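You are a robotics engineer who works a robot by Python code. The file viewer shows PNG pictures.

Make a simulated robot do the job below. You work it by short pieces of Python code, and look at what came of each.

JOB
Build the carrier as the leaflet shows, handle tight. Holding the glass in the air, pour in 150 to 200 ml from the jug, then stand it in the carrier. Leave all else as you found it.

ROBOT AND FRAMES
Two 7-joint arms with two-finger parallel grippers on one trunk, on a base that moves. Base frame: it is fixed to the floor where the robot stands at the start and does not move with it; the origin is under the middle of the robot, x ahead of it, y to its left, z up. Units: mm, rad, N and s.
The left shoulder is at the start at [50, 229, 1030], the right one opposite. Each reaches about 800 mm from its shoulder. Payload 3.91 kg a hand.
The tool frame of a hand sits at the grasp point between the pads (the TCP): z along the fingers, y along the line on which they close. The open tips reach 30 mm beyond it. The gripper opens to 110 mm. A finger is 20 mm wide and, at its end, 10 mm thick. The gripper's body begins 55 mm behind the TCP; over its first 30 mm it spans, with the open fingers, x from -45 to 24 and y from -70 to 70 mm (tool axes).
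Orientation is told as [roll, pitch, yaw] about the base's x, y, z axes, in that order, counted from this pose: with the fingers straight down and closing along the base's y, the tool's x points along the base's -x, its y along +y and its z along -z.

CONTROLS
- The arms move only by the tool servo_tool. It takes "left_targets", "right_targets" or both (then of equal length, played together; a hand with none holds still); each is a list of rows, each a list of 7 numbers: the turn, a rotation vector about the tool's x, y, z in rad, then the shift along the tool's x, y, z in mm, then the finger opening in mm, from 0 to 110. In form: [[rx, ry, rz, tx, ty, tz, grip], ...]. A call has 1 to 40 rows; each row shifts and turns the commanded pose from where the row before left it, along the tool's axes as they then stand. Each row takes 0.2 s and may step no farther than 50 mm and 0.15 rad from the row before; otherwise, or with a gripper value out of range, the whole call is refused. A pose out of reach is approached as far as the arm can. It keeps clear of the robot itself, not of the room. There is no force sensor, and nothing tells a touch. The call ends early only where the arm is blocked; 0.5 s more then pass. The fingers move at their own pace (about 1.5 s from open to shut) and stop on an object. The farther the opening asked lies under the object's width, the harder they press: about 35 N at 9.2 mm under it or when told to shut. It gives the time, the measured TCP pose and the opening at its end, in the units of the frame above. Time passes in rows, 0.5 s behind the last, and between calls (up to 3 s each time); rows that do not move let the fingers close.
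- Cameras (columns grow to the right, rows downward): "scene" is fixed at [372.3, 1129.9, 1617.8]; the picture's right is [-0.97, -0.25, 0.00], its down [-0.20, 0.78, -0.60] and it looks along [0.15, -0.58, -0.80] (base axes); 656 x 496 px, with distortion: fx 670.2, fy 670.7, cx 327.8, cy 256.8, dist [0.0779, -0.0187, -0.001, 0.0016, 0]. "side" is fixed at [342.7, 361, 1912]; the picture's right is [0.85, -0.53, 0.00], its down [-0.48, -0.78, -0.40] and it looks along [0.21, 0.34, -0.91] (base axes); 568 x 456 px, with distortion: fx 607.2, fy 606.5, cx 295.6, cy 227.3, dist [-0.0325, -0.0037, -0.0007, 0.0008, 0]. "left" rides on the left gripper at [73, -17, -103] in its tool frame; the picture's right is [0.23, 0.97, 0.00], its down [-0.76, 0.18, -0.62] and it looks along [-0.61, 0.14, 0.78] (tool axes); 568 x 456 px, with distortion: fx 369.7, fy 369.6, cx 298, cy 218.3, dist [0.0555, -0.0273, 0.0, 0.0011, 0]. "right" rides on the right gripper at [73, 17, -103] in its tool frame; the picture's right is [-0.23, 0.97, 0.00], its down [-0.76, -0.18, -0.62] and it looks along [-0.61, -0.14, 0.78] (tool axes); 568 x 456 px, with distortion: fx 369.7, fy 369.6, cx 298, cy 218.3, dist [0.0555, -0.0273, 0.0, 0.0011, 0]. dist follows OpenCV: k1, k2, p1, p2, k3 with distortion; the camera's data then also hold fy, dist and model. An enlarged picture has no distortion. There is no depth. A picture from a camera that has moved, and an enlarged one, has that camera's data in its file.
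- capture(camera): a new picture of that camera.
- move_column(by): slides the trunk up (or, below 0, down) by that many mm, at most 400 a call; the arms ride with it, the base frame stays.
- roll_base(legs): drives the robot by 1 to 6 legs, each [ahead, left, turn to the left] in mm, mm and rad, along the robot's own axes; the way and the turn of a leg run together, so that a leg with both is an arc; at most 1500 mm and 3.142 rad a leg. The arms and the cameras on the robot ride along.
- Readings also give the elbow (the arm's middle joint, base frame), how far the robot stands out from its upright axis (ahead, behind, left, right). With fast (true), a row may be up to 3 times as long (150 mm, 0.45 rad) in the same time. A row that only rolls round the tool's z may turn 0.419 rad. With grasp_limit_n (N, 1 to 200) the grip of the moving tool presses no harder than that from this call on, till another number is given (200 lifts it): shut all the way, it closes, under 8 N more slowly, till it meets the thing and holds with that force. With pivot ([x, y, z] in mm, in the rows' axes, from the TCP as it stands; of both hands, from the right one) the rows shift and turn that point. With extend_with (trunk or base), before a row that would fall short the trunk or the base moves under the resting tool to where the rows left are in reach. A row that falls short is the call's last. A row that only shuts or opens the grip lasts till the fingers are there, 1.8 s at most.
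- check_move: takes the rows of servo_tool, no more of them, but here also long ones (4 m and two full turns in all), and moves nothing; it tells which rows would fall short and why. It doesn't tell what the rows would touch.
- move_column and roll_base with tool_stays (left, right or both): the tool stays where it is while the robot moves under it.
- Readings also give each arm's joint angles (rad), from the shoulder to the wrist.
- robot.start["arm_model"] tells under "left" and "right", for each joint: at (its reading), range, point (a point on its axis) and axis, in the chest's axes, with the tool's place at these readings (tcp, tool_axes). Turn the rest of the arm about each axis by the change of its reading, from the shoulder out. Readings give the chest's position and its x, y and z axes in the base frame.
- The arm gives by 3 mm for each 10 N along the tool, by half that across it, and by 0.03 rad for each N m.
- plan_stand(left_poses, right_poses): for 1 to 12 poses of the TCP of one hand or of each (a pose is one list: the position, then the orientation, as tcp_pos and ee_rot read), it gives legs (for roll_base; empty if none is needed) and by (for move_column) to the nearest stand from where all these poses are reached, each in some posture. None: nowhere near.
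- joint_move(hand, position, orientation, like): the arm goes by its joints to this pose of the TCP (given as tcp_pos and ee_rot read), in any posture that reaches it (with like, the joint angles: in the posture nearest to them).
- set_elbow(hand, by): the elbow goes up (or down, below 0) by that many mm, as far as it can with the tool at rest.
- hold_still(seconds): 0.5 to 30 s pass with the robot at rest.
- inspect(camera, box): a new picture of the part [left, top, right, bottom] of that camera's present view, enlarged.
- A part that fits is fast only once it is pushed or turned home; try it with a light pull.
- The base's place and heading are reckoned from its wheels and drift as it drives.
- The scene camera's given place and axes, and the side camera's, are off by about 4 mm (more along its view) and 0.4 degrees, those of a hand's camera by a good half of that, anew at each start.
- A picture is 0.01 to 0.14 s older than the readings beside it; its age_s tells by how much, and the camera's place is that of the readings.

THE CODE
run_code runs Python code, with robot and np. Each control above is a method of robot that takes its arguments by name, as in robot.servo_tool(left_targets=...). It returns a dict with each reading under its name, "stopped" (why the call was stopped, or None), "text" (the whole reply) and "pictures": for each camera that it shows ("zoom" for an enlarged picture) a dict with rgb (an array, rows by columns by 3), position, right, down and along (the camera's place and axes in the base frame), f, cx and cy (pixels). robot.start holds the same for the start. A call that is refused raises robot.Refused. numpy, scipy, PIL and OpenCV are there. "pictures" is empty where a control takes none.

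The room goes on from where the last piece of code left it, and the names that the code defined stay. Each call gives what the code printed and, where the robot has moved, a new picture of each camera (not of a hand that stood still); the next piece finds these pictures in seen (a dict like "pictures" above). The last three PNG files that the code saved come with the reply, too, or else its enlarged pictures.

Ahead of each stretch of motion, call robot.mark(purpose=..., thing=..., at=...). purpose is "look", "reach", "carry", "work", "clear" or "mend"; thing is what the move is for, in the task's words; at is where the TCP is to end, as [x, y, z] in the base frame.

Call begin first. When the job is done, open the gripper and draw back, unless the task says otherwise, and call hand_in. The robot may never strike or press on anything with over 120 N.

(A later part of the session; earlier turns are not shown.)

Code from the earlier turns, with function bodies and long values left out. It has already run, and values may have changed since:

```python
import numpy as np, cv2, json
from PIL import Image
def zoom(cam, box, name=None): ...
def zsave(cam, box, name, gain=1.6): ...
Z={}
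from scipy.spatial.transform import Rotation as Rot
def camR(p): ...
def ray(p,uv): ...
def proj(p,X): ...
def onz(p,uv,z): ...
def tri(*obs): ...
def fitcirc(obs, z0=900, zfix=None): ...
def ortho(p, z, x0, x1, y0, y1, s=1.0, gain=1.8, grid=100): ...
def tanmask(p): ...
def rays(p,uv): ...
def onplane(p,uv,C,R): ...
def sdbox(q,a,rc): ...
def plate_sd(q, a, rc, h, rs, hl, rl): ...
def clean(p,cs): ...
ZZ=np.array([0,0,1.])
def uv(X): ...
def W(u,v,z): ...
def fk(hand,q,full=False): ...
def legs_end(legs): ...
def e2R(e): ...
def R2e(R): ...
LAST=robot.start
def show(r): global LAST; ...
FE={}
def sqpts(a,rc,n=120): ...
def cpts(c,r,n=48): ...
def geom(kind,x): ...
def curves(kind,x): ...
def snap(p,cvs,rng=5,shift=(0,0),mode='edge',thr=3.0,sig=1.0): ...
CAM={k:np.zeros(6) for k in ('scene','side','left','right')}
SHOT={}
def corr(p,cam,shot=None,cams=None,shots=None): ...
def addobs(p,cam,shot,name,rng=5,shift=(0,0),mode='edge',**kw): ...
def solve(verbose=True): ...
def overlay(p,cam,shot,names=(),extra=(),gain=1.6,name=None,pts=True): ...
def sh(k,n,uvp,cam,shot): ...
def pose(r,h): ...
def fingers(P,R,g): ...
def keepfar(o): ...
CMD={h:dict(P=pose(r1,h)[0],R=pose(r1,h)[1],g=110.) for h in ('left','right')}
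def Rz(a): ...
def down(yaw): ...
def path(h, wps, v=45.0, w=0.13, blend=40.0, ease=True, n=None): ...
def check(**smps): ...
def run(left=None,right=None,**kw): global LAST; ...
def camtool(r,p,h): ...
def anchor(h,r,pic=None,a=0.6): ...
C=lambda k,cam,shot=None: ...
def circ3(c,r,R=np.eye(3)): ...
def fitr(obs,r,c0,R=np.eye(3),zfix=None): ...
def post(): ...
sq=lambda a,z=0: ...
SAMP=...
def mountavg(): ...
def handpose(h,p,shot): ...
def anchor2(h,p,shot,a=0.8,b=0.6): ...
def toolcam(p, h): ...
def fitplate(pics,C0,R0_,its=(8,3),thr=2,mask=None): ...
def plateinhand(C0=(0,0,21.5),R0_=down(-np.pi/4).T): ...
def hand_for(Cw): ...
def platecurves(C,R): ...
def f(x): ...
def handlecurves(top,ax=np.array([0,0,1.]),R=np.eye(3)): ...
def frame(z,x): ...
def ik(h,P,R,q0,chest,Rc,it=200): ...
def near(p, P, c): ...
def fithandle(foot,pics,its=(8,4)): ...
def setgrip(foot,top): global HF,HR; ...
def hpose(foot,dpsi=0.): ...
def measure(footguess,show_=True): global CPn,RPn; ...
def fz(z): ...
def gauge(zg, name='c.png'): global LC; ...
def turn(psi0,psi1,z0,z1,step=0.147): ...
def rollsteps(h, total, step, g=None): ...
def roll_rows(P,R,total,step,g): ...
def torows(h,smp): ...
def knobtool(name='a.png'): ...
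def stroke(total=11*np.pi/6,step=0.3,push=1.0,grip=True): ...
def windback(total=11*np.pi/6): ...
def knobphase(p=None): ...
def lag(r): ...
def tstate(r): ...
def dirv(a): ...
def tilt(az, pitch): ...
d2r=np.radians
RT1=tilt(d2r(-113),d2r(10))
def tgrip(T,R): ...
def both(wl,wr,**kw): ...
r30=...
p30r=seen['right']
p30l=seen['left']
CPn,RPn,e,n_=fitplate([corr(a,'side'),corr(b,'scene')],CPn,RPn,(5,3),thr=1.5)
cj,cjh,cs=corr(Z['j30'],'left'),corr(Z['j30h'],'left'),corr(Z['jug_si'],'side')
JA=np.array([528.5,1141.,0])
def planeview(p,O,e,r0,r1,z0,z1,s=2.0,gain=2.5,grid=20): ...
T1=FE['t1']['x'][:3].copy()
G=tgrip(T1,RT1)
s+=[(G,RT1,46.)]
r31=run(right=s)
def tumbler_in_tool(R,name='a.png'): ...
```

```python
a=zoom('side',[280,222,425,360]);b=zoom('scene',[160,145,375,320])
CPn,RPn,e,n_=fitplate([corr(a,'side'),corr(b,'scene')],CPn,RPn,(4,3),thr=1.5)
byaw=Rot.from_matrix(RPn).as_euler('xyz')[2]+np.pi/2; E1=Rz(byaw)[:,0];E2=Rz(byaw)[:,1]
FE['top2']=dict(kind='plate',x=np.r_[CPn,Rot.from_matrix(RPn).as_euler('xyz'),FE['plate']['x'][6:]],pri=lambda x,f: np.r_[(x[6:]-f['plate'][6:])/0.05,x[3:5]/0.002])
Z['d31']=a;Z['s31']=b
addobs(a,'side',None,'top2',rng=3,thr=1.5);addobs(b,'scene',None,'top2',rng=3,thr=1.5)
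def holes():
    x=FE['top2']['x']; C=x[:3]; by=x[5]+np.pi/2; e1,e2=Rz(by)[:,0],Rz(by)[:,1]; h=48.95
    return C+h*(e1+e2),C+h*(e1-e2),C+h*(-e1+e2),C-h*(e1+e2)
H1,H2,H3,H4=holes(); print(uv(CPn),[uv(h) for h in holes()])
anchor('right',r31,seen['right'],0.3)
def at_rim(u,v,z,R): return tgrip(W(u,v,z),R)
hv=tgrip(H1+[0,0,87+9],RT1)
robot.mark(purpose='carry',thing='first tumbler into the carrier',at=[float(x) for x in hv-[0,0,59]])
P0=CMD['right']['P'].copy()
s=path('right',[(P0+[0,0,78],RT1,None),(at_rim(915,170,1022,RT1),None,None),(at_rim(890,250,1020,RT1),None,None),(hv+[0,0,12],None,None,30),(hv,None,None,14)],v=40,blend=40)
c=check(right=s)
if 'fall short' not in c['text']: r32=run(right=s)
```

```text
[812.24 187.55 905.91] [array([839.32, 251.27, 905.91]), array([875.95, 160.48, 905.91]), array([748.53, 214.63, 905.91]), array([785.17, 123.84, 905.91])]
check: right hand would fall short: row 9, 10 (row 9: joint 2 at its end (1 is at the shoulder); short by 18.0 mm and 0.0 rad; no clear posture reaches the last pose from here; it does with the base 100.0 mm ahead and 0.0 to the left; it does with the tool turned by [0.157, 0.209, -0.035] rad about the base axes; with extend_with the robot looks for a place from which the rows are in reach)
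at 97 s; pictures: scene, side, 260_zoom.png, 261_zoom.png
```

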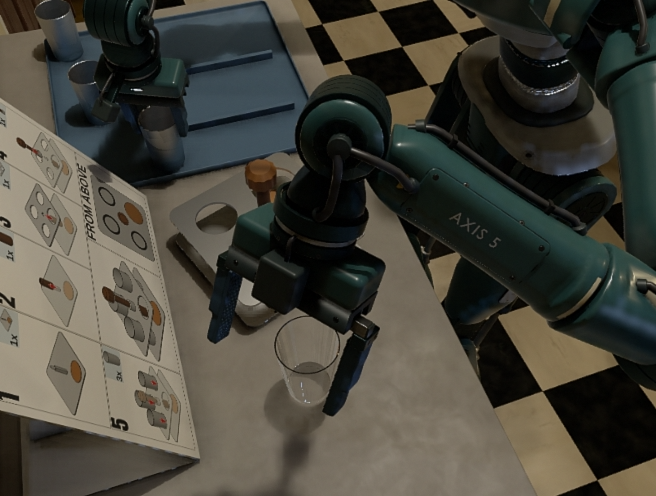

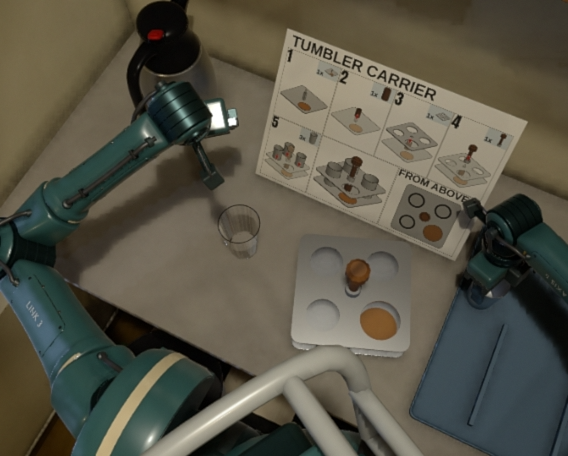

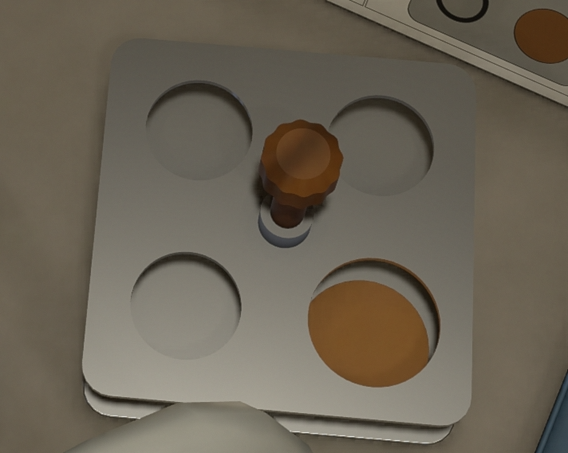

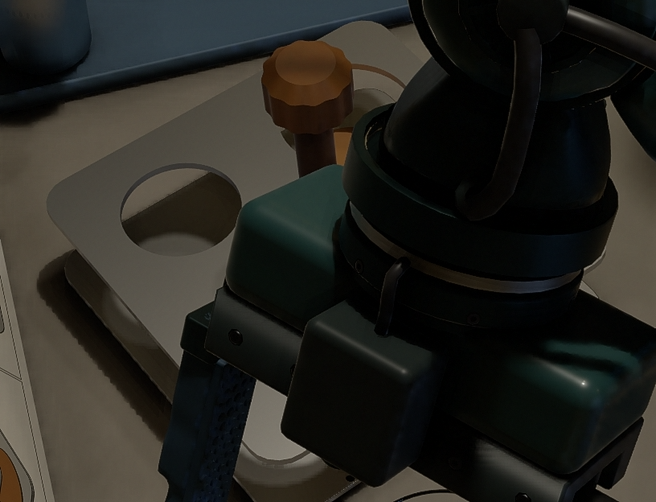

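```python
RT1b=tilt(d2r(-190),d2r(10))
hv=tgrip(H2+[0,0,87+9],RT1b)
robot.mark(purpose='carry',thing='first tumbler into the carrier',at=[float(x) for x in hv-[0,0,59]])
s=path('right',[(P0+[0,0,72],RT1,None),(at_rim(892,115,1020,RT1b),RT1b,None),(hv+[0,0,12],None,None,30),(hv,None,None,14)],v=40,blend=30)
c=check(right=s+[(hv-[0,0,30],RT1b,46),(hv-[0,0,59],RT1b,46)])
if 'fall short' not in c['text']: r32=run(right=s)
```

```text
check: every row is in reach
right uv [ 879.04  159.4  1005.1 ] rot [-0.002, -0.176, -2.755] grip 57.3 meas-cmd(uv) [ 0.52 -0.63 -1.58] mrad [1.28 2.1  3.78] q [1.478, -0.04, -1.592, 1.084, -1.473, 1.557, 1.304] elb [ 772.96 -110.05 1210.5 ]
clock 101.1 chest [302.9, 286.4, 1240.8] rows 17
at 101 s; pictures: scene, right, side
```

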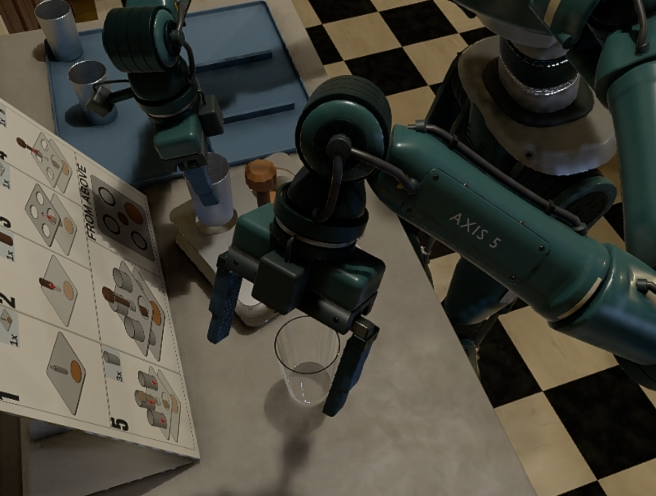

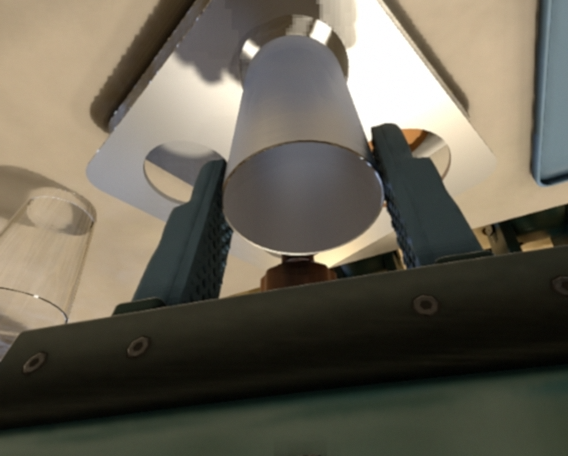

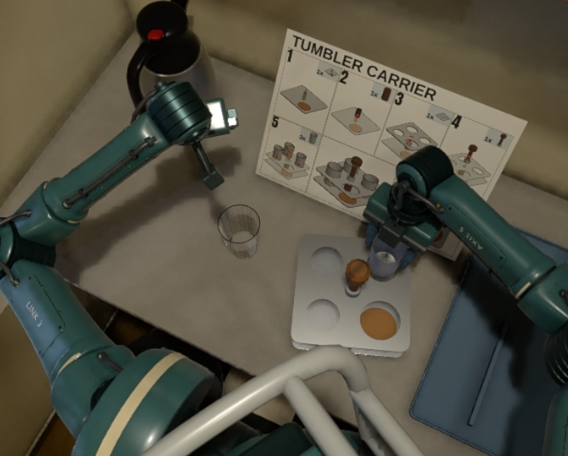

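```python
p32=seen['right'];SAMP['right'].append((r32,p32))
Z['r32']=zoom('right',[205,0,385,140]);Z['r32w']=zoom('right',[70,0,520,260]);Z['s32']=zoom('scene',[165,135,275,245]);Z['d32']=zoom('side',[345,225,425,295])
print(addobs(Z['r32w'],'right','r32','top2',rng=4,thr=3)); solve(False); print(SHOT['r32']); H1,H2,H3,H4=holes()
Ph_,Rh_=handpose('right',p32,'r32'); rim=Ph_+Rh_@(np.array([0,0,15.])+RT1.T@np.array([0,0,10.])); print('rim',uv(rim),'hole',uv(H2))
ex=[circ3(rim,29),circ3(rim-[0,0,87],24.2),circ3(H2,28.85)]
overlay(Z['r32'],'right','r32',[],ex,name='a.png',gain=1.5);overlay(Z['s32'],'scene',None,[],ex,name='b.png',gain=2.5);overlay(Z['d32'],'side',None,[],ex,name='c.png',gain=2);
```

```text
105
[-0.04  0.84  0.21 -0.6  -0.29 -0.27]
rim [ 876.57  160.06 1000.21] hole [876.3  160.3  905.63]
at 101 s; pictures: a.png, b.png, c.png
```

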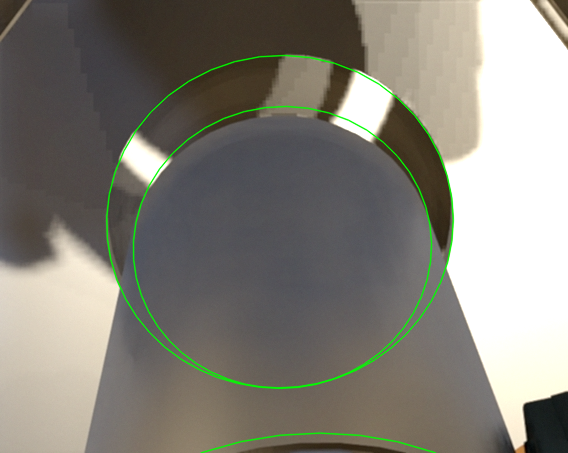

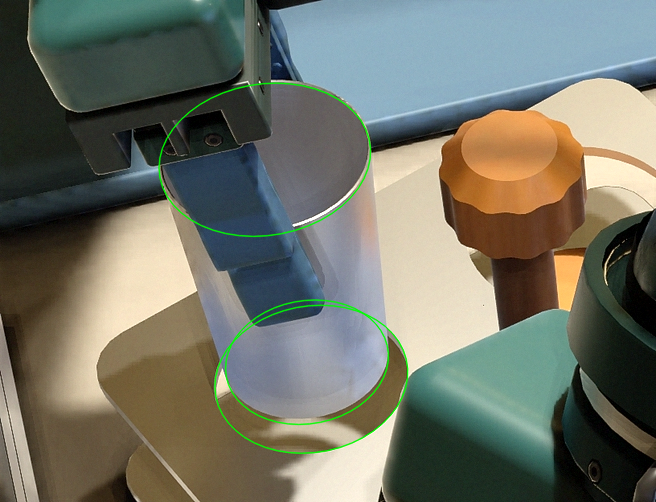

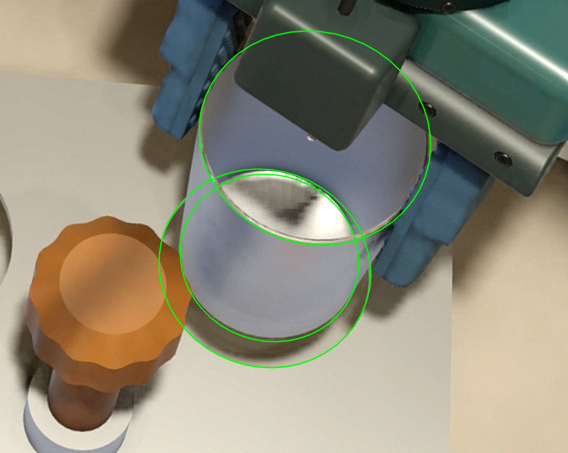

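```python
P0=CMD['right']['P'].copy(); d=H2-rim; d[2]=0
s=path('right',[(P0+d+[0,0,-45],None,None,22),(P0+d+[0,0,-58.6],None,None,8)],blend=5)
r33=run(right=s)
Z['s33']=zoom('scene',[165,145,275,255]); overlay(Z['s33'],'scene',None,[],[circ3(np.r_[H2[:2],943.0],29),circ3(H2,28.85)],name='b.png',gain=2.5);
```

```text
right uv [878.5  160.44 946.4 ] rot [-0.002, -0.176, -2.753] grip 57.3 meas-cmd(uv) [ 0.25  0.17 -1.68] mrad [1.27 2.1  5.78] q [1.386, -0.061, -1.648, 1.023, -1.525, 1.471, 1.264] elb [ 763.82 -102.59 1181.4 ]
clock 102.5 chest [302.9, 286.4, 1240.8] rows 6
at 103 s; pictures: scene, right, side, b.png
```

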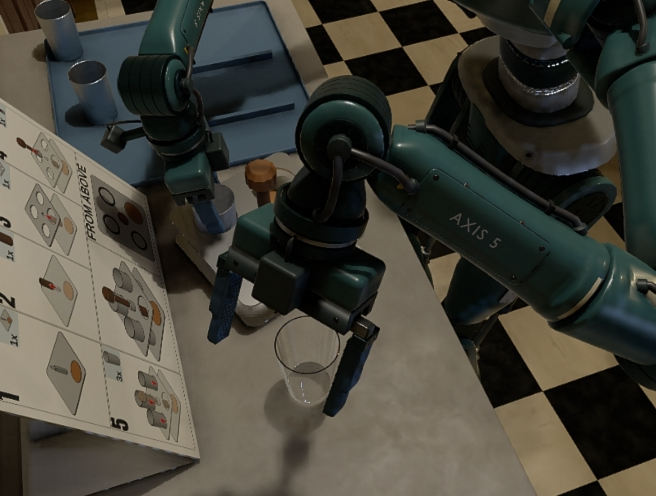

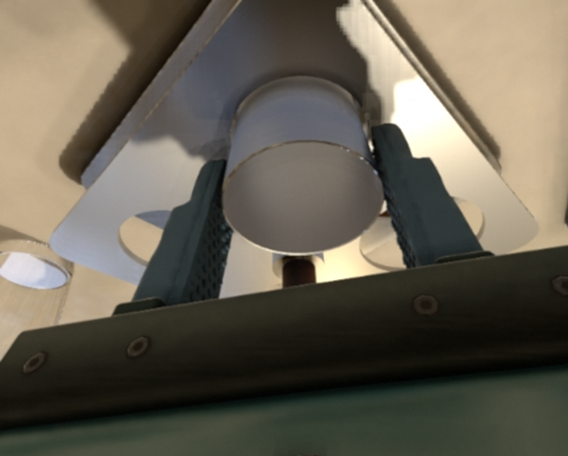

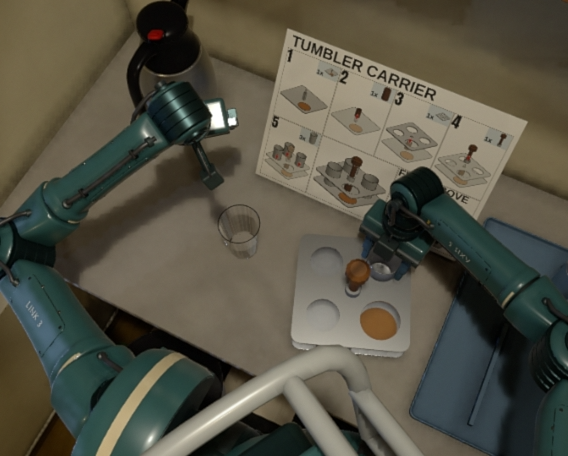

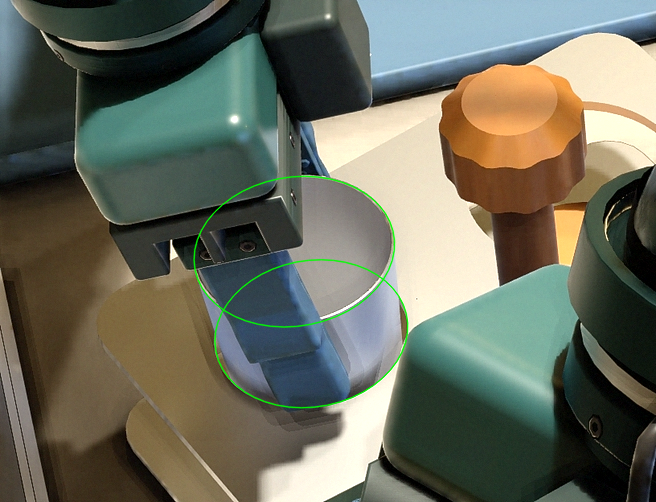

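```python
anchor('right',r33,seen['right'],0.4)
P0=CMD['right']['P'].copy();Rc_=CMD['right']['R'].copy()
robot.mark(purpose='clear',thing='first tumbler',at=[float(x) for x in P0+[0,0,50]])
run(right=[(P0,Rc_,74.)])
T2=FE['t2']['x'][:3].copy(); RT2=tilt(d2r(-50),0); G=tgrip(T2,RT2)
robot.mark(purpose='reach',thing='second tumbler',at=[float(x) for x in G])
s=path('right',[(P0+W(8,-2,55),None,76,30),(G+W(-30,70,85),RT2,78),(G+[0,0,48],None,78,30)],w=0.145,blend=30)
c=check(right=s+[(G,RT2,70)])
if 'fall short' not in c['text']: r34=run(right=s)
p34=seen['right'] if False else robot.capture(camera='right')['pictures']['right']
Z['r34']=zoom('right',[215,35,385,185]); overlay(Z['r34'],'right','r34',['t2'],name='c.png',gain=2);
```

```text
right uv [880.33 159.77 945.5 ] rot [-0.003, -0.175, -2.763] grip 74.2 meas-cmd(uv) [ 1.9  -0.43 -2.31] mrad [ 2.06  0.7  -6.71] q [1.384, -0.061, -1.648, 1.023, -1.527, 1.468, 1.271] elb [ 761.71 -104.46 1181.6 ]
clock 103.1 chest [302.8, 286.3, 1240.8] rows 1
check: every row is in reach
right uv [1009.33 -151.59  993.6 ] rot [0.001, -0.004, -0.321] grip 77.0 meas-cmd(uv) [-1.31 -1.02 -1.26] mrad [-0.3  -4.11 -5.33] q [1.482, 0.527, -1.593, 1.026, -1.604, 1.471, -1.749] elb [ 741.07 -279.86 1212.8 ]
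clock 108.3 chest [302.9, 286.4, 1240.8] rows 24
at 108 s; pictures: scene, right, side, c.png
```

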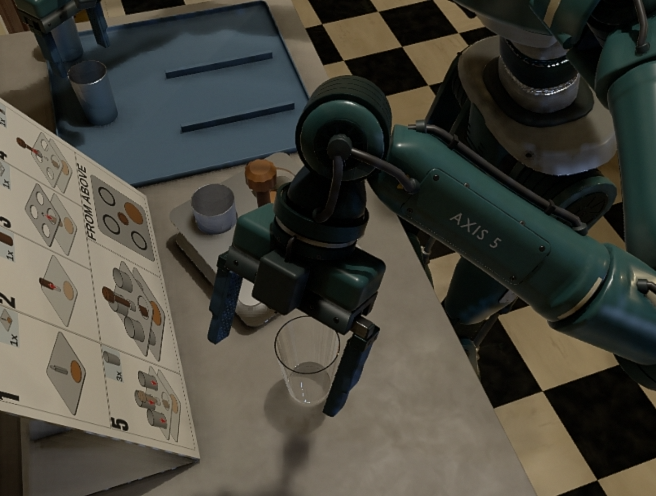

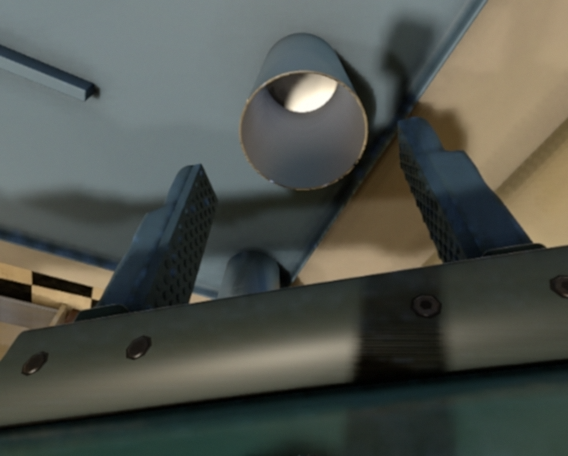

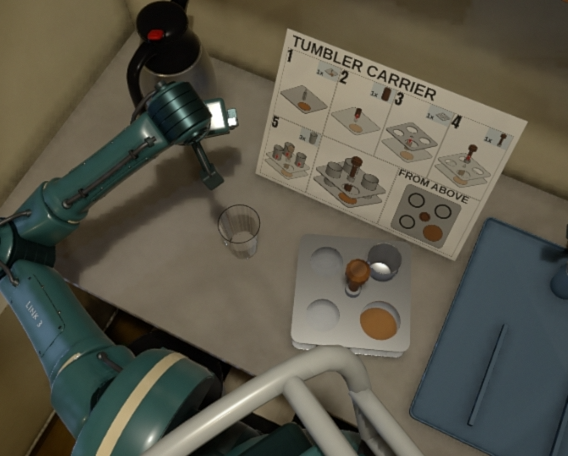

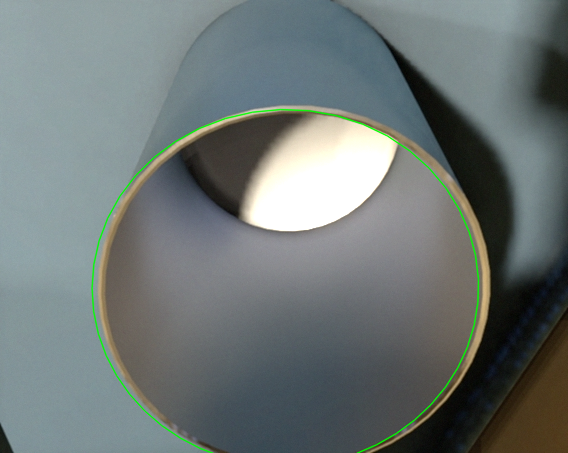

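```python
SAMP['right'].append((r34,p34))
print(addobs(Z['r34'],'right','r34','t2',rng=4,shift=(8,0),mode='bright',thr=0.4)); solve(False); print(SHOT['r34']); H1,H2,H3,H4=holes()
anchor2('right',p34,'r34')
T2=FE['t2']['x'][:3].copy(); G=tgrip(T2,RT2)
s=path('right',[(G+[0,0,25],RT2,76,22),(G,None,72,16)],blend=5); s+=[(G,RT2,46.)]
r35=run(right=s)
if 55<r35['right_grip_width']<59:
    RT2b=tilt(d2r(42),0); hv=tgrip(H1+[0,0,87+9],RT2b)
    robot.mark(purpose='carry',thing='second tumbler into the carrier',at=[float(x) for x in hv-[0,0,59]])
    s=path('right',[(G+W(-8,8,75),None,None),(at_rim(908,150,1050,RT2b),tilt(d2r(20),0),None),(at_rim(880,235,1048,RT2b),RT2b,None),(hv+[0,0,22],None,None,30),(hv,None,None,16)],v=42,blend=35)
    c=check(right=s+[(hv-[0,0,30],RT2b,46),(hv-[0,0,59],RT2b,46)])
    if 'fall short' not in c['text']: r36=run(right=s)
```

```text
36
[-0.84 -0.23  0.6   0.05 -0.34 -0.03]
right uv [1009.19 -148.79  948.  ] rot [-0.003, -0.005, -0.322] grip 56.7 meas-cmd(uv) [-1.7   1.56  1.07] mrad [-4.42 -3.81 -6.34] q [1.405, 0.497, -1.611, 0.976, -1.628, 1.391, -1.765] elb [ 739.54 -272.67 1192.7 ]
clock 110.4 chest [302.9, 286.4, 1240.8] rows 6
check: every row is in reach
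right uv [ 839.61  253.1  1008.3 ] rot [0.003, 0.0, 1.289] grip 56.7 meas-cmd(uv) [-0.08  1.95  1.65] mrad [ 0.83  2.88 -1.04] q [1.506, -0.29, -1.634, 1.03, -1.599, 1.499, -2.539] elb [ 749.2   -33.76 1219.2 ]
clock 114.5 chest [302.9, 286.4, 1240.5] rows 19
at 115 s; pictures: scene, right, side
```

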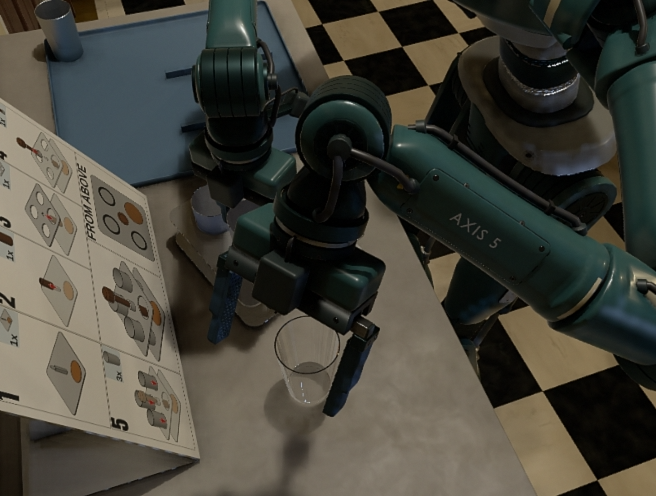

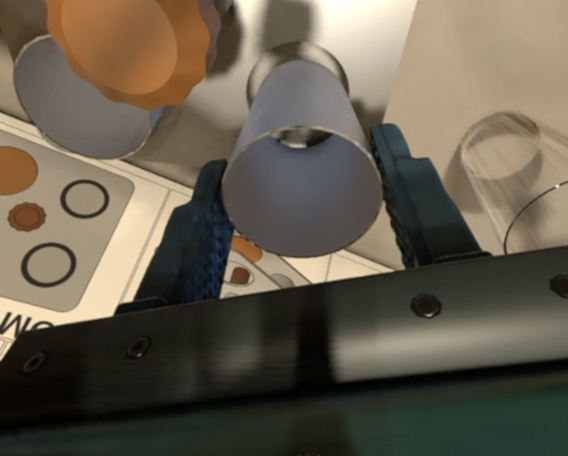

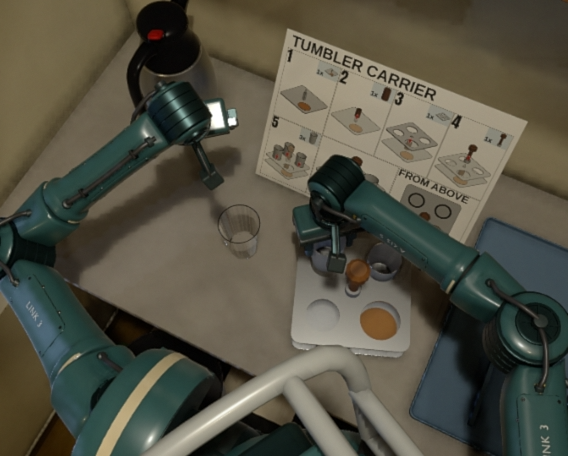

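```python
p36=seen['right'];SAMP['right'].append((r36,p36))
def hovercheck(shot,p,Hc,Rpick,tag):
    a=zoom('right',[205,10,400,165]);w=zoom('right',[200,100,405,270]);f=zoom('right',[190,0,440,200])
    Z[tag+'a'],Z[tag+'w'],Z[tag+'f']=a,w,f
    print(addobs(f,'right',shot,'top2',rng=5,thr=3)); solve(False); print(SHOT[shot])
    Ph_,Rh_=handpose('right',p,shot); rim=Ph_+Rh_@(np.array([0,0,15.])+Rpick.T@np.array([0,0,10.]))
    cw=corr(w,'right',shot); ca=corr(a,'right',shot); r0=rim.copy()
    for rng in (10,4): P=snap(cw,[circ3(rim,29)],rng,thr=1.0); rim,e=fitr([(cw,P)],28.8,rim,zfix=r0[2])
    print('rim expected',uv(r0),'fitted',uv(rim),round(e,2),'hole',uv(holes()[Hc]))
    ex=[circ3(rim,28.8),circ3(rim-[0,0,86],24.0),circ3(holes()[Hc],28.85)]
    overlay(a,'right',shot,[],ex,name='a.png',gain=1.5);overlay(w,'right',shot,[],ex,name='b.png',gain=1.8)
    return rim,ex
rim,ex=hovercheck('r36',p36,0,RT2,'r36'); H1,H2,H3,H4=holes()
Z['d36']=zoom('side',[290,220,385,295]);overlay(Z['d36'],'side',None,[],ex,name='c.png',gain=2);
```

```text
35
[ 0.09  0.64  0.12 -0.34 -0.01  0.08]
rim expected [ 839.43  252.26 1003.31] fitted [ 839.23  252.57 1003.28] 0.11 hole [839.58 251.07 905.54]
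at 115 s; pictures: a.png, b.png, c.png
```

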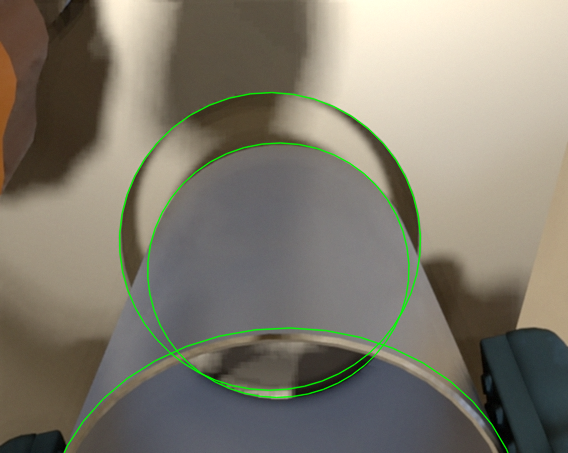

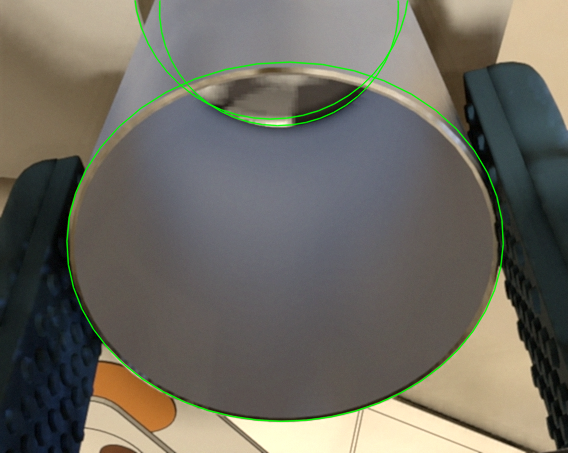

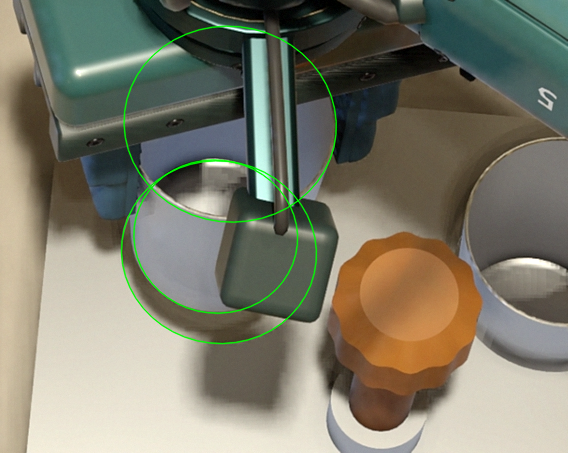

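```python
anchor2('right',p36,'r36')
P0=CMD['right']['P'].copy(); d=H1-rim; d[2]=0
s=path('right',[(P0+d+[0,0,-12],None,None,18),(P0+d+[0,0,-46],None,None,22),(P0+d+[0,0,-59.8],None,None,8)],blend=5)
r37=run(right=s)
Z['d37']=zoom('side',[290,220,385,295]);overlay(Z['d37'],'side',None,[],[circ3(np.r_[H1[:2],943.0],28.8),circ3(H1,28.85)],name='c.png',gain=2)
if r37['stopped'] is None and r37['right_tcp_pos'][2]<950.5:
    P0=CMD['right']['P'].copy();Rc_=CMD['right']['R'].copy()
    robot.mark(purpose='clear',thing='second tumbler',at=[float(x) for x in P0+[0,0,50]])
    run(right=[(P0,Rc_,72.)])
    T3=FE['t3']['x'][:3].copy(); RT3=tilt(d2r(-22),d2r(20)); G=tgrip(T3,RT3)
    robot.mark(purpose='reach',thing='third tumbler',at=[float(x) for x in G])
    s=path('right',[(P0+[0,0,125],None,74,35),(W(890,40,1085),tilt(d2r(15),d2r(6)),78),(G+W(-25,12,85),RT3,78),(G+W(-6,3,48),None,78,30)],w=0.145,blend=35)
    c=check(right=s+[(G+[0,0,10],RT3,70),(G,RT3,70)])
    if 'fall short' not in c['text']:
        r38=run(right=s); p38=robot.capture(camera='right')['pictures']['right']
        Z['r38']=zoom('right',[210,35,390,200]); overlay(Z['r38'],'right','r38',['t3'],name='b.png',gain=2)
```

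```text
right uv [839.59 250.41 949.7 ] rot [0.002, 0.001, 1.289] grip 56.7 meas-cmd(uv) [-0.26 -0.12  1.52] mrad [-0.87 -0.07  0.19] q [1.405, -0.304, -1.709, 0.981, -1.651, 1.408, -2.559] elb [ 745.65  -30.37 1188.2 ]
clock 116.0 chest [302.7, 286.2, 1240.6] rows 6
right uv [838.94 251.64 947.7 ] rot [0.0, 0.001, 1.289] grip 72.4 meas-cmd(uv) [-0.91  1.11 -0.48] mrad [-1.43 -1.99  0.19] q [1.405, -0.304, -1.71, 0.981, -1.653, 1.407, -2.559] elb [ 746.65  -31.23 1186.6 ]
clock 116.6 chest [302.8, 286.3, 1240.5] rows 1
check: every row is in reach
right uv [1039.05 -322.54  995.6 ] rot [0.0, -0.349, 0.176] grip 77.5 meas-cmd(uv) [-0.47  0.44  1.64] mrad [-0.01  0.06  2.97] q [1.449, 0.831, -1.58, 1.084, -1.822, 1.171, -2.433] elb [ 686.45 -359.06 1211.6 ]
clock 121.1 chest [302.8, 286.3, 1240.6] rows 20
at 121 s; pictures: scene, right, side, c.png, b.png
```

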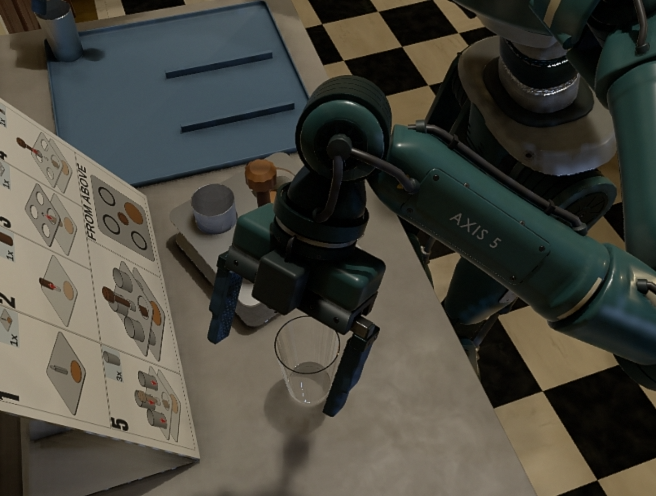

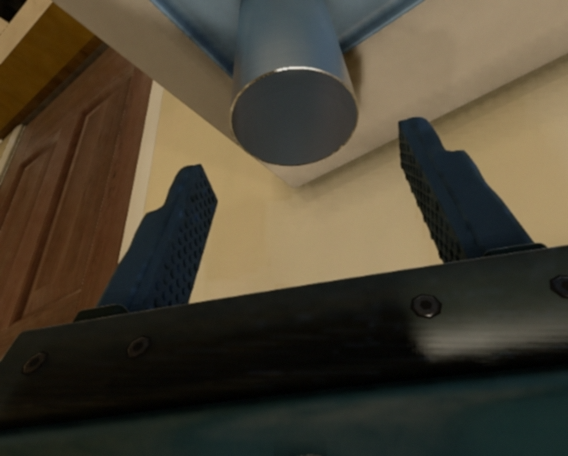

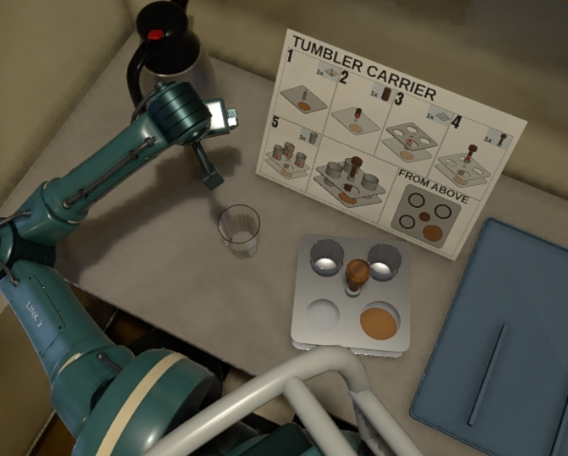

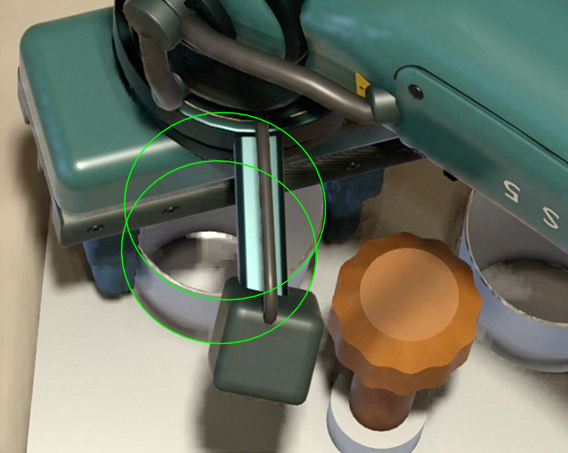

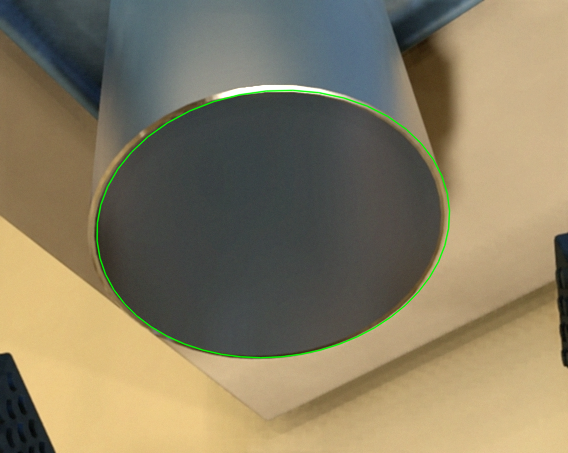

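```python
SAMP['right'].append((r38,p38))
print(addobs(Z['r38'],'right','r38','t3',rng=4,shift=(-5,-2),mode='bright',thr=0.4)); solve(False); print(SHOT['r38']); H1,H2,H3,H4=holes()
anchor2('right',p38,'r38')
T3=FE['t3']['x'][:3].copy(); G=tgrip(T3,RT3)
s=path('right',[(G+[0,0,24],RT3,76,22),(G,None,72,16)],blend=5); s+=[(G,RT3,46.)]
r39=run(right=s)
if 55<r39['right_grip_width']<59:
    hv=tgrip(H3+[0,0,87+9],RT3)
    robot.mark(purpose='carry',thing='third tumbler into the carrier',at=[float(x) for x in hv-[0,0,59]])
    s=path('right',[(G+W(-6,4,65),None,None),(at_rim(750,50,1025,RT3),None,None),(at_rim(722,175,1022,RT3),None,None),(hv+[0,0,12],None,None,30),(hv,None,None,16)],v=44,blend=40)
    c=check(right=s+[(hv-[0,0,30],RT3,46),(hv-[0,0,59],RT3,46)])
    if 'fall short' not in c['text']:
        r40=run(right=s); p40=robot.capture(camera='right')['pictures']['right']
```

```text
29
[ 0.36  0.    0.16 -0.08  0.01 -0.22]
right uv [1045.3  -326.31  944.6 ] rot [0.004, -0.35, 0.17] grip 57.2 meas-cmd(uv) [-0.1  -0.13 -1.23] mrad [ 3.86 -0.28 -1.66] q [1.36, 0.77, -1.585, 0.963, -1.824, 1.066, -2.466] elb [ 693.19 -346.53 1187.2 ]
clock 123.2 chest [302.9, 286.4, 1240.5] rows 6
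check: every row is in reach
right uv [ 745.41  217.99 1005.5 ] rot [0.005, -0.35, 0.17] grip 57.2 meas-cmd(uv) [1.34 1.7  0.01] mrad [ 4.79 -0.12 -1.32] q [1.541, -0.248, -1.733, 1.613, -1.874, 1.642, -0.866] elb [ 758.    -47.25 1230.7 ]
clock 127.7 chest [303.2, 286.5, 1242.6] rows 20
at 128 s; pictures: scene, right, side
```

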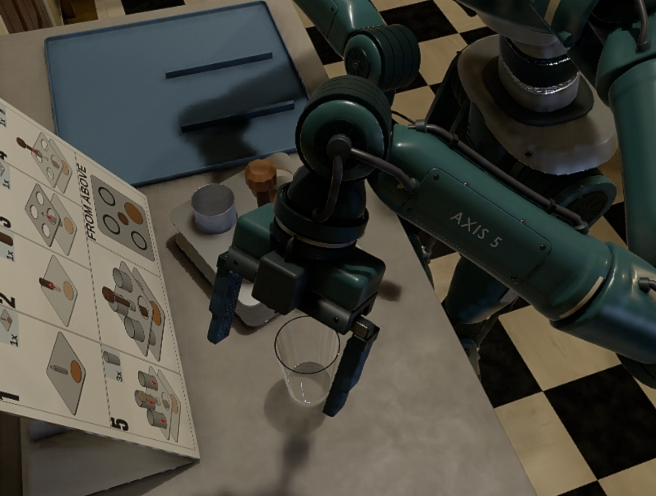

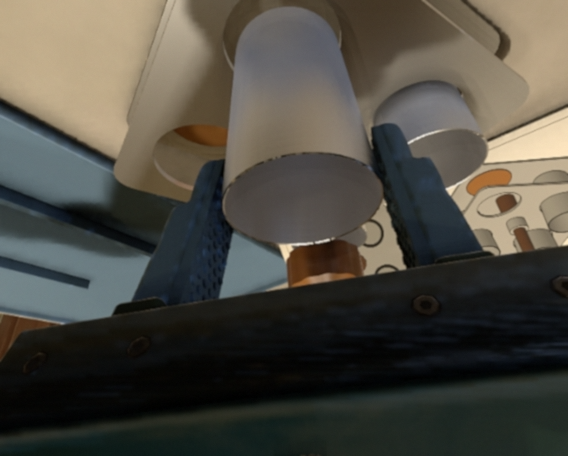

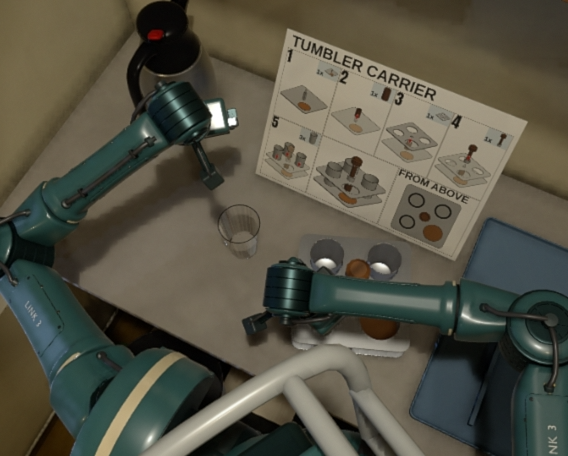

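```python
SAMP['right'].append((r40,p40))
Z['r40all']=zoom('right',[100,0,540,210]); print(addobs(Z['r40all'],'right','r40','top2',rng=5,thr=2))
rim,ex=hovercheck('r40',p40,2,RT3,'r40'); H1,H2,H3,H4=holes()
Z['r40t']=zoom('right',[200,0,370,130]);overlay(Z['r40t'],'right','r40',[],ex,name='a.png',gain=2);overlay(Z['r40all'],'right','r40',['top2'],ex,name='c.png',gain=2);
```

```text
120
25
[ 0.64 -0.03  0.3   0.19  0.94  0.81]
rim expected [ 749.73  215.86 1001.25] fitted [ 749.21  216.14 1001.29] 0.14 hole [748.71 214.34 905.01]
at 128 s; pictures: b.png, a.png, c.png
```

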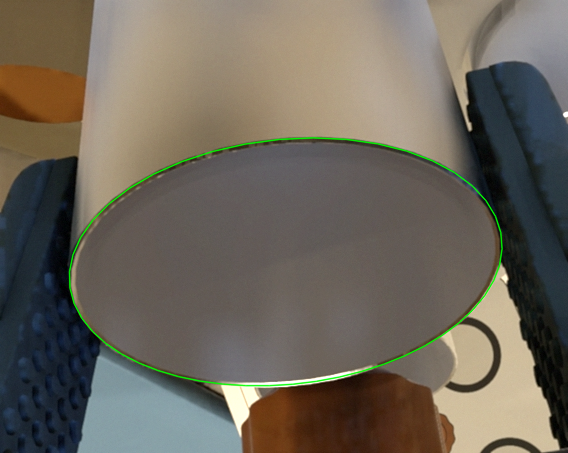

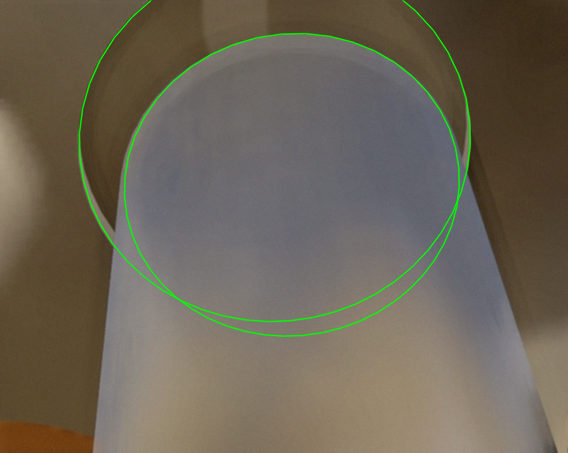

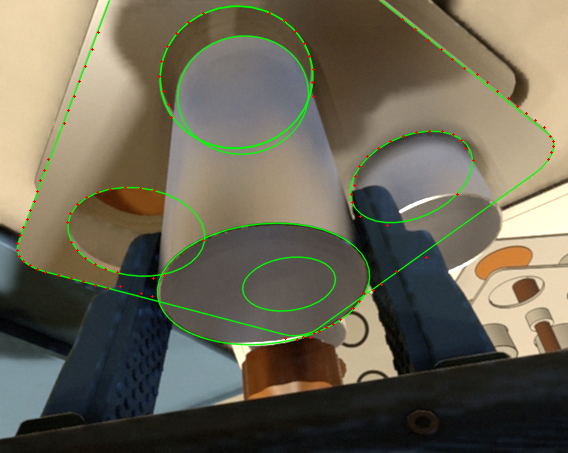

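```python
anchor2('right',p40,'r40')
P0=CMD['right']['P'].copy(); d=H3-rim; d[2]=0
s=path('right',[(P0+d+[0,0,-12],None,None,18),(P0+d+[0,0,-46],None,None,22),(P0+d+[0,0,-59.6],None,None,8)],blend=5)
r41=run(right=s)
cj,cjh,cs=corr(Z['j30'],'left'),corr(Z['j30h'],'left'),corr(Z['jug_si'],'side')
c,e=fitcirc([(cs,[(445,320),(430,368),(380,412),(320,424),(260,408),(225,380)]),(cj,[(156,72),(190,39),(250,25),(310,41),(345,70),(362,100)])],856);print(c,uv(c[:3]),e)
c,e=fitcirc([(cs,[(197,225),(230,250),(280,256),(330,243),(370,214),(389,170),(380,130)]),(cj,[(134,278),(165,255),(215,249),(270,260),(310,283),(329,305)])],1000);print(c,uv(c[:3]),e)
def sil(p,q,A):
    o,d=ray(p,q); t=((A-o)[:2]@d[:2])/(d[:2]@d[:2]); X=o+d*t; return np.linalg.norm((X-A)[:2]),X[2]
for L,Rr in [((134,295),(325,318)),((139,320),(315,337)),((141,345),(305,354)),((140,370),(296,400)),((134,392),(296,420)),((131,200),(357,220)),((137,130),(365,150))]:
    print(np.round(sil(cj,L,JA),1),np.round(sil(cj,Rr,JA),1))
```

```text
right uv [745.2  215.18 946.1 ] rot [0.004, -0.352, 0.17] grip 57.2 meas-cmd(uv) [ 0.9  -0.51  0.33] mrad [ 3.22 -1.74 -1.08] q [1.45, -0.264, -1.852, 1.564, -1.96, 1.55, -0.846] elb [ 752.25  -41.91 1200.6 ]
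clock 129.2 chest [303.0, 286.1, 1242.8] rows 6
[ 528.58 1139.36  857.     73.38] [1051.    687.71  857.  ] 0.6492873540450252
[ 527.49 1136.39 1007.33   59.23] [1048.5   685.76 1007.33] 0.9897891982328009
[  57.8 1014.8] [  58.4 1012. ]
[  52.  1029.6] [  53.4 1024.6]
[  48.1 1044.5] [  48.4 1035.8]
[  45.9 1059.5] [  45.6 1064.6]
[  46.9 1073. ] [  46.6 1076.4]
[ 71.5 952.7] [ 73.8 942.9]
[ 77.5 900.7] [ 76.3 887.7]
at 129 s; pictures: scene, right, side
```

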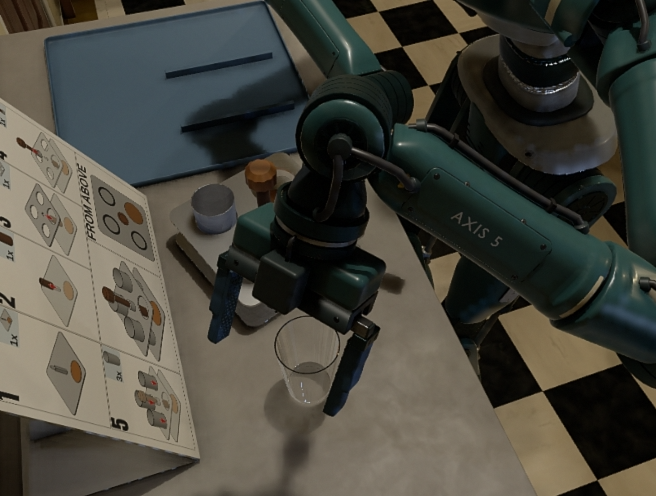

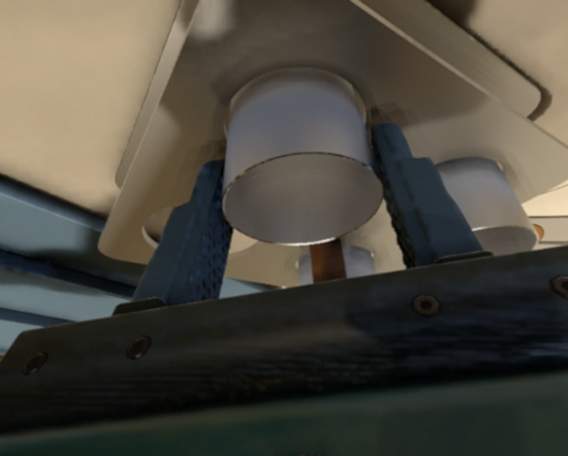

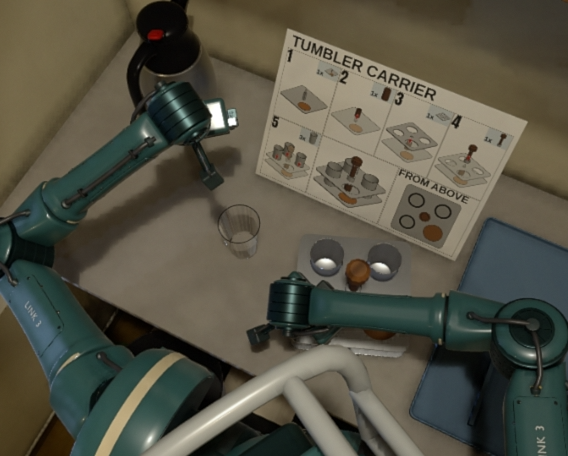

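```python
P0=CMD['right']['P'].copy();Rc_=CMD['right']['R'].copy()
robot.mark(purpose='clear',thing='third tumbler',at=[float(x) for x in P0+[0,0,50]])
run(right=[(P0,Rc_,72.)])
anchor('left',r30,p30l,0.6)
GL=FE['glass']['x'][:3].copy(); print('glass',uv(GL),FE['glass']['x'][3])
RGl=tilt(d2r(50),d2r(65)); Gg=GL-[0,0,19]-RGl[:,2]*13
JA=np.array([528.2,1138.5,0]); RJ=tilt(d2r(72),d2r(70)); PJ=JA+[0,0,1037]-RJ[:,2]*135
robot.mark(purpose='reach',thing='glass, and the jug with the left hand',at=[float(x) for x in Gg])
wr=[(P0+W(-8,4,55),None,76,30),(W(760,320,1025),tilt(d2r(25),d2r(50)),96),(Gg-RGl[:,2]*45+[0,0,22],RGl,98,30)]
wl=[(PJ,RJ,110)]
sr=path('right',wr,w=0.13,blend=30); sl=path('left',wl,n=len(sr))
c=check(left=sl,right=sr); check(right=sr+path('right',[(Gg,RGl,90)],n=1)); 
check(left=sl+[(PJ+RJ[:,2]*k,RJ,110) for k in (40,80,120)])
if 'fall short' not in c['text']:
    r42=run(left=sl,right=sr)
```

```text
right uv [745.06 216.1  946.3 ] rot [0.004, -0.352, 0.17] grip 72.1 meas-cmd(uv) [0.76 0.4  0.53] mrad [ 3.22 -1.74 -1.08] q [1.449, -0.265, -1.855, 1.564, -1.962, 1.546, -0.845] elb [ 753.5   -44.45 1203.2 ]
clock 129.8 chest [303.2, 286.5, 1242.5] rows 1
glass [815.98 410.76 953.09] 36.25523324784352
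check: right hand would fall short: row 14, 15 (row 14: joint 2, 5 at its end (1 is at the shoulder); short by 6.0 mm and 0.035 rad; another posture of the arm reaches the last pose; with extend_with the robot looks for a place from which the rows are in reach)
check: right hand would fall short: row 14, 15, 16 (row 14: joint 2, 5 at its end (1 is at the shoulder); short by 6.0 mm and 0.035 rad; another posture of the arm reaches the last pose; with extend_with the robot looks for a place from which the rows are in reach)
check: every row is in reach
at 130 s; pictures: scene, right, side
```

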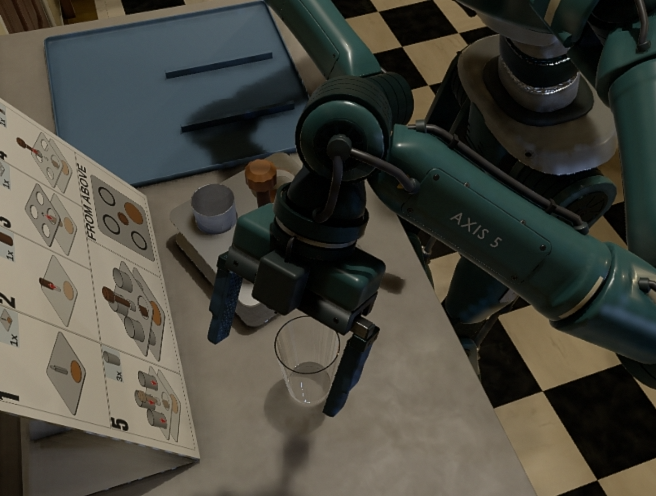

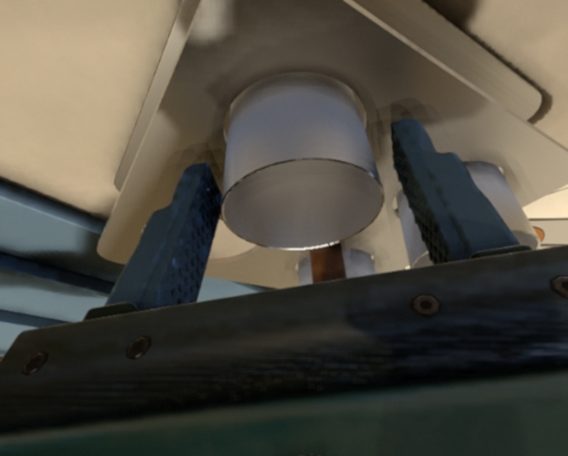

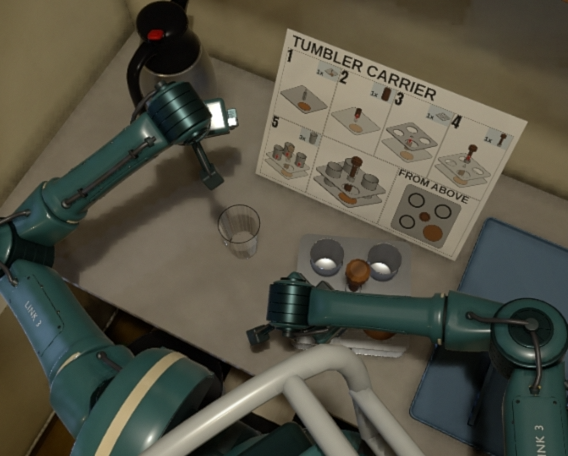

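```python
def simarm(h,smp,dz=0,q=None,verbose=True):
    q=np.array(LAST[h+'_joint angles'] if q is None else q); chest=np.array(LAST['chest position'])+[0,0,dz];Rc=np.array(LAST['chest axes']).T; out=[]
    for P,R,g in smp:
        q,e,pts=ik(h,P,R,q,chest,Rc); out.append((q,e,pts))
    if verbose: print(h,q,'maxerr',round(max(o[1] for o in out),3),'elbow',uv(pts[3]),'wrist',uv(pts[5]))
    return q
def gpose(rimc,az,pitch=65):
    R=tilt(d2r(az),d2r(pitch)); return np.array(rimc)-[0,0,19]-R[:,2]*13,R
for dz in (140,):
  for az in (50,56,62):
    Gg,RGl=gpose(GL,az); up=ZZ*dz
    w=[(P0+W(-8,4,55),None,76),(W(760,320,1025)+up*0.7,tilt(d2r(25),d2r(50)),96),(Gg-RGl[:,2]*45+[0,0,22]+up,RGl,98),(Gg+up,RGl,98)]
    s=path('right',w); simarm('right',s); check(right=s)
    Pp,Rp=gpose(W(800,370,1010),63); P4,R4=gpose(H4+[0,0,53],67)
    w2=w+[(Pp+up,Rp,60),(W(690,230,1040)+up,Rp,60),(P4+W(-40,-20,75)+up,R4,60),(P4+up,R4,60)]
    s=path('right',w2,v=50,w=0.15,ease=False,n=40); simarm('right',s); check(right=s)
```

```text
right [ 1.68 -0.39 -1.93  1.44 -2.72  0.84 -1.44] maxerr 0.0 elbow [ 739.22   -7.89 1267.32] wrist [ 697.68  269.84 1159.83]
check: every row is in reach
right [ 1.6   0.73 -1.91  2.32 -2.86  0.46 -1.9 ] maxerr 0.0 elbow [ 707.12 -336.03 1243.06] wrist [ 713.47  -45.79 1164.75]
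check: every row is in reach
right [ 1.66 -0.33 -1.91  1.45 -2.74  0.72 -1.52] maxerr 0.0 elbow [ 746.48  -22.62 1261.87] wrist [ 713.06  258.25 1159.83]
check: every row is in reach
right [ 1.6   0.73 -1.91  2.32 -2.86  0.46 -1.9 ] maxerr 0.0 elbow [ 707.12 -336.03 1243.06] wrist [ 713.47  -45.79 1164.75]
check: every row is in reach
right [ 1.64 -0.29 -1.9   1.45 -2.74  0.6  -1.61] maxerr 0.0 elbow [ 751.96  -35.42 1256.79] wrist [ 729.57  248.33 1159.83]
check: every row is in reach
right [ 1.6   0.73 -1.91  2.32 -2.86  0.46 -1.9 ] maxerr 0.0 elbow [ 707.12 -336.03 1243.07] wrist [ 713.47  -45.79 1164.75]
check: every row is in reach
at 130 s; pictures: scene, side
```

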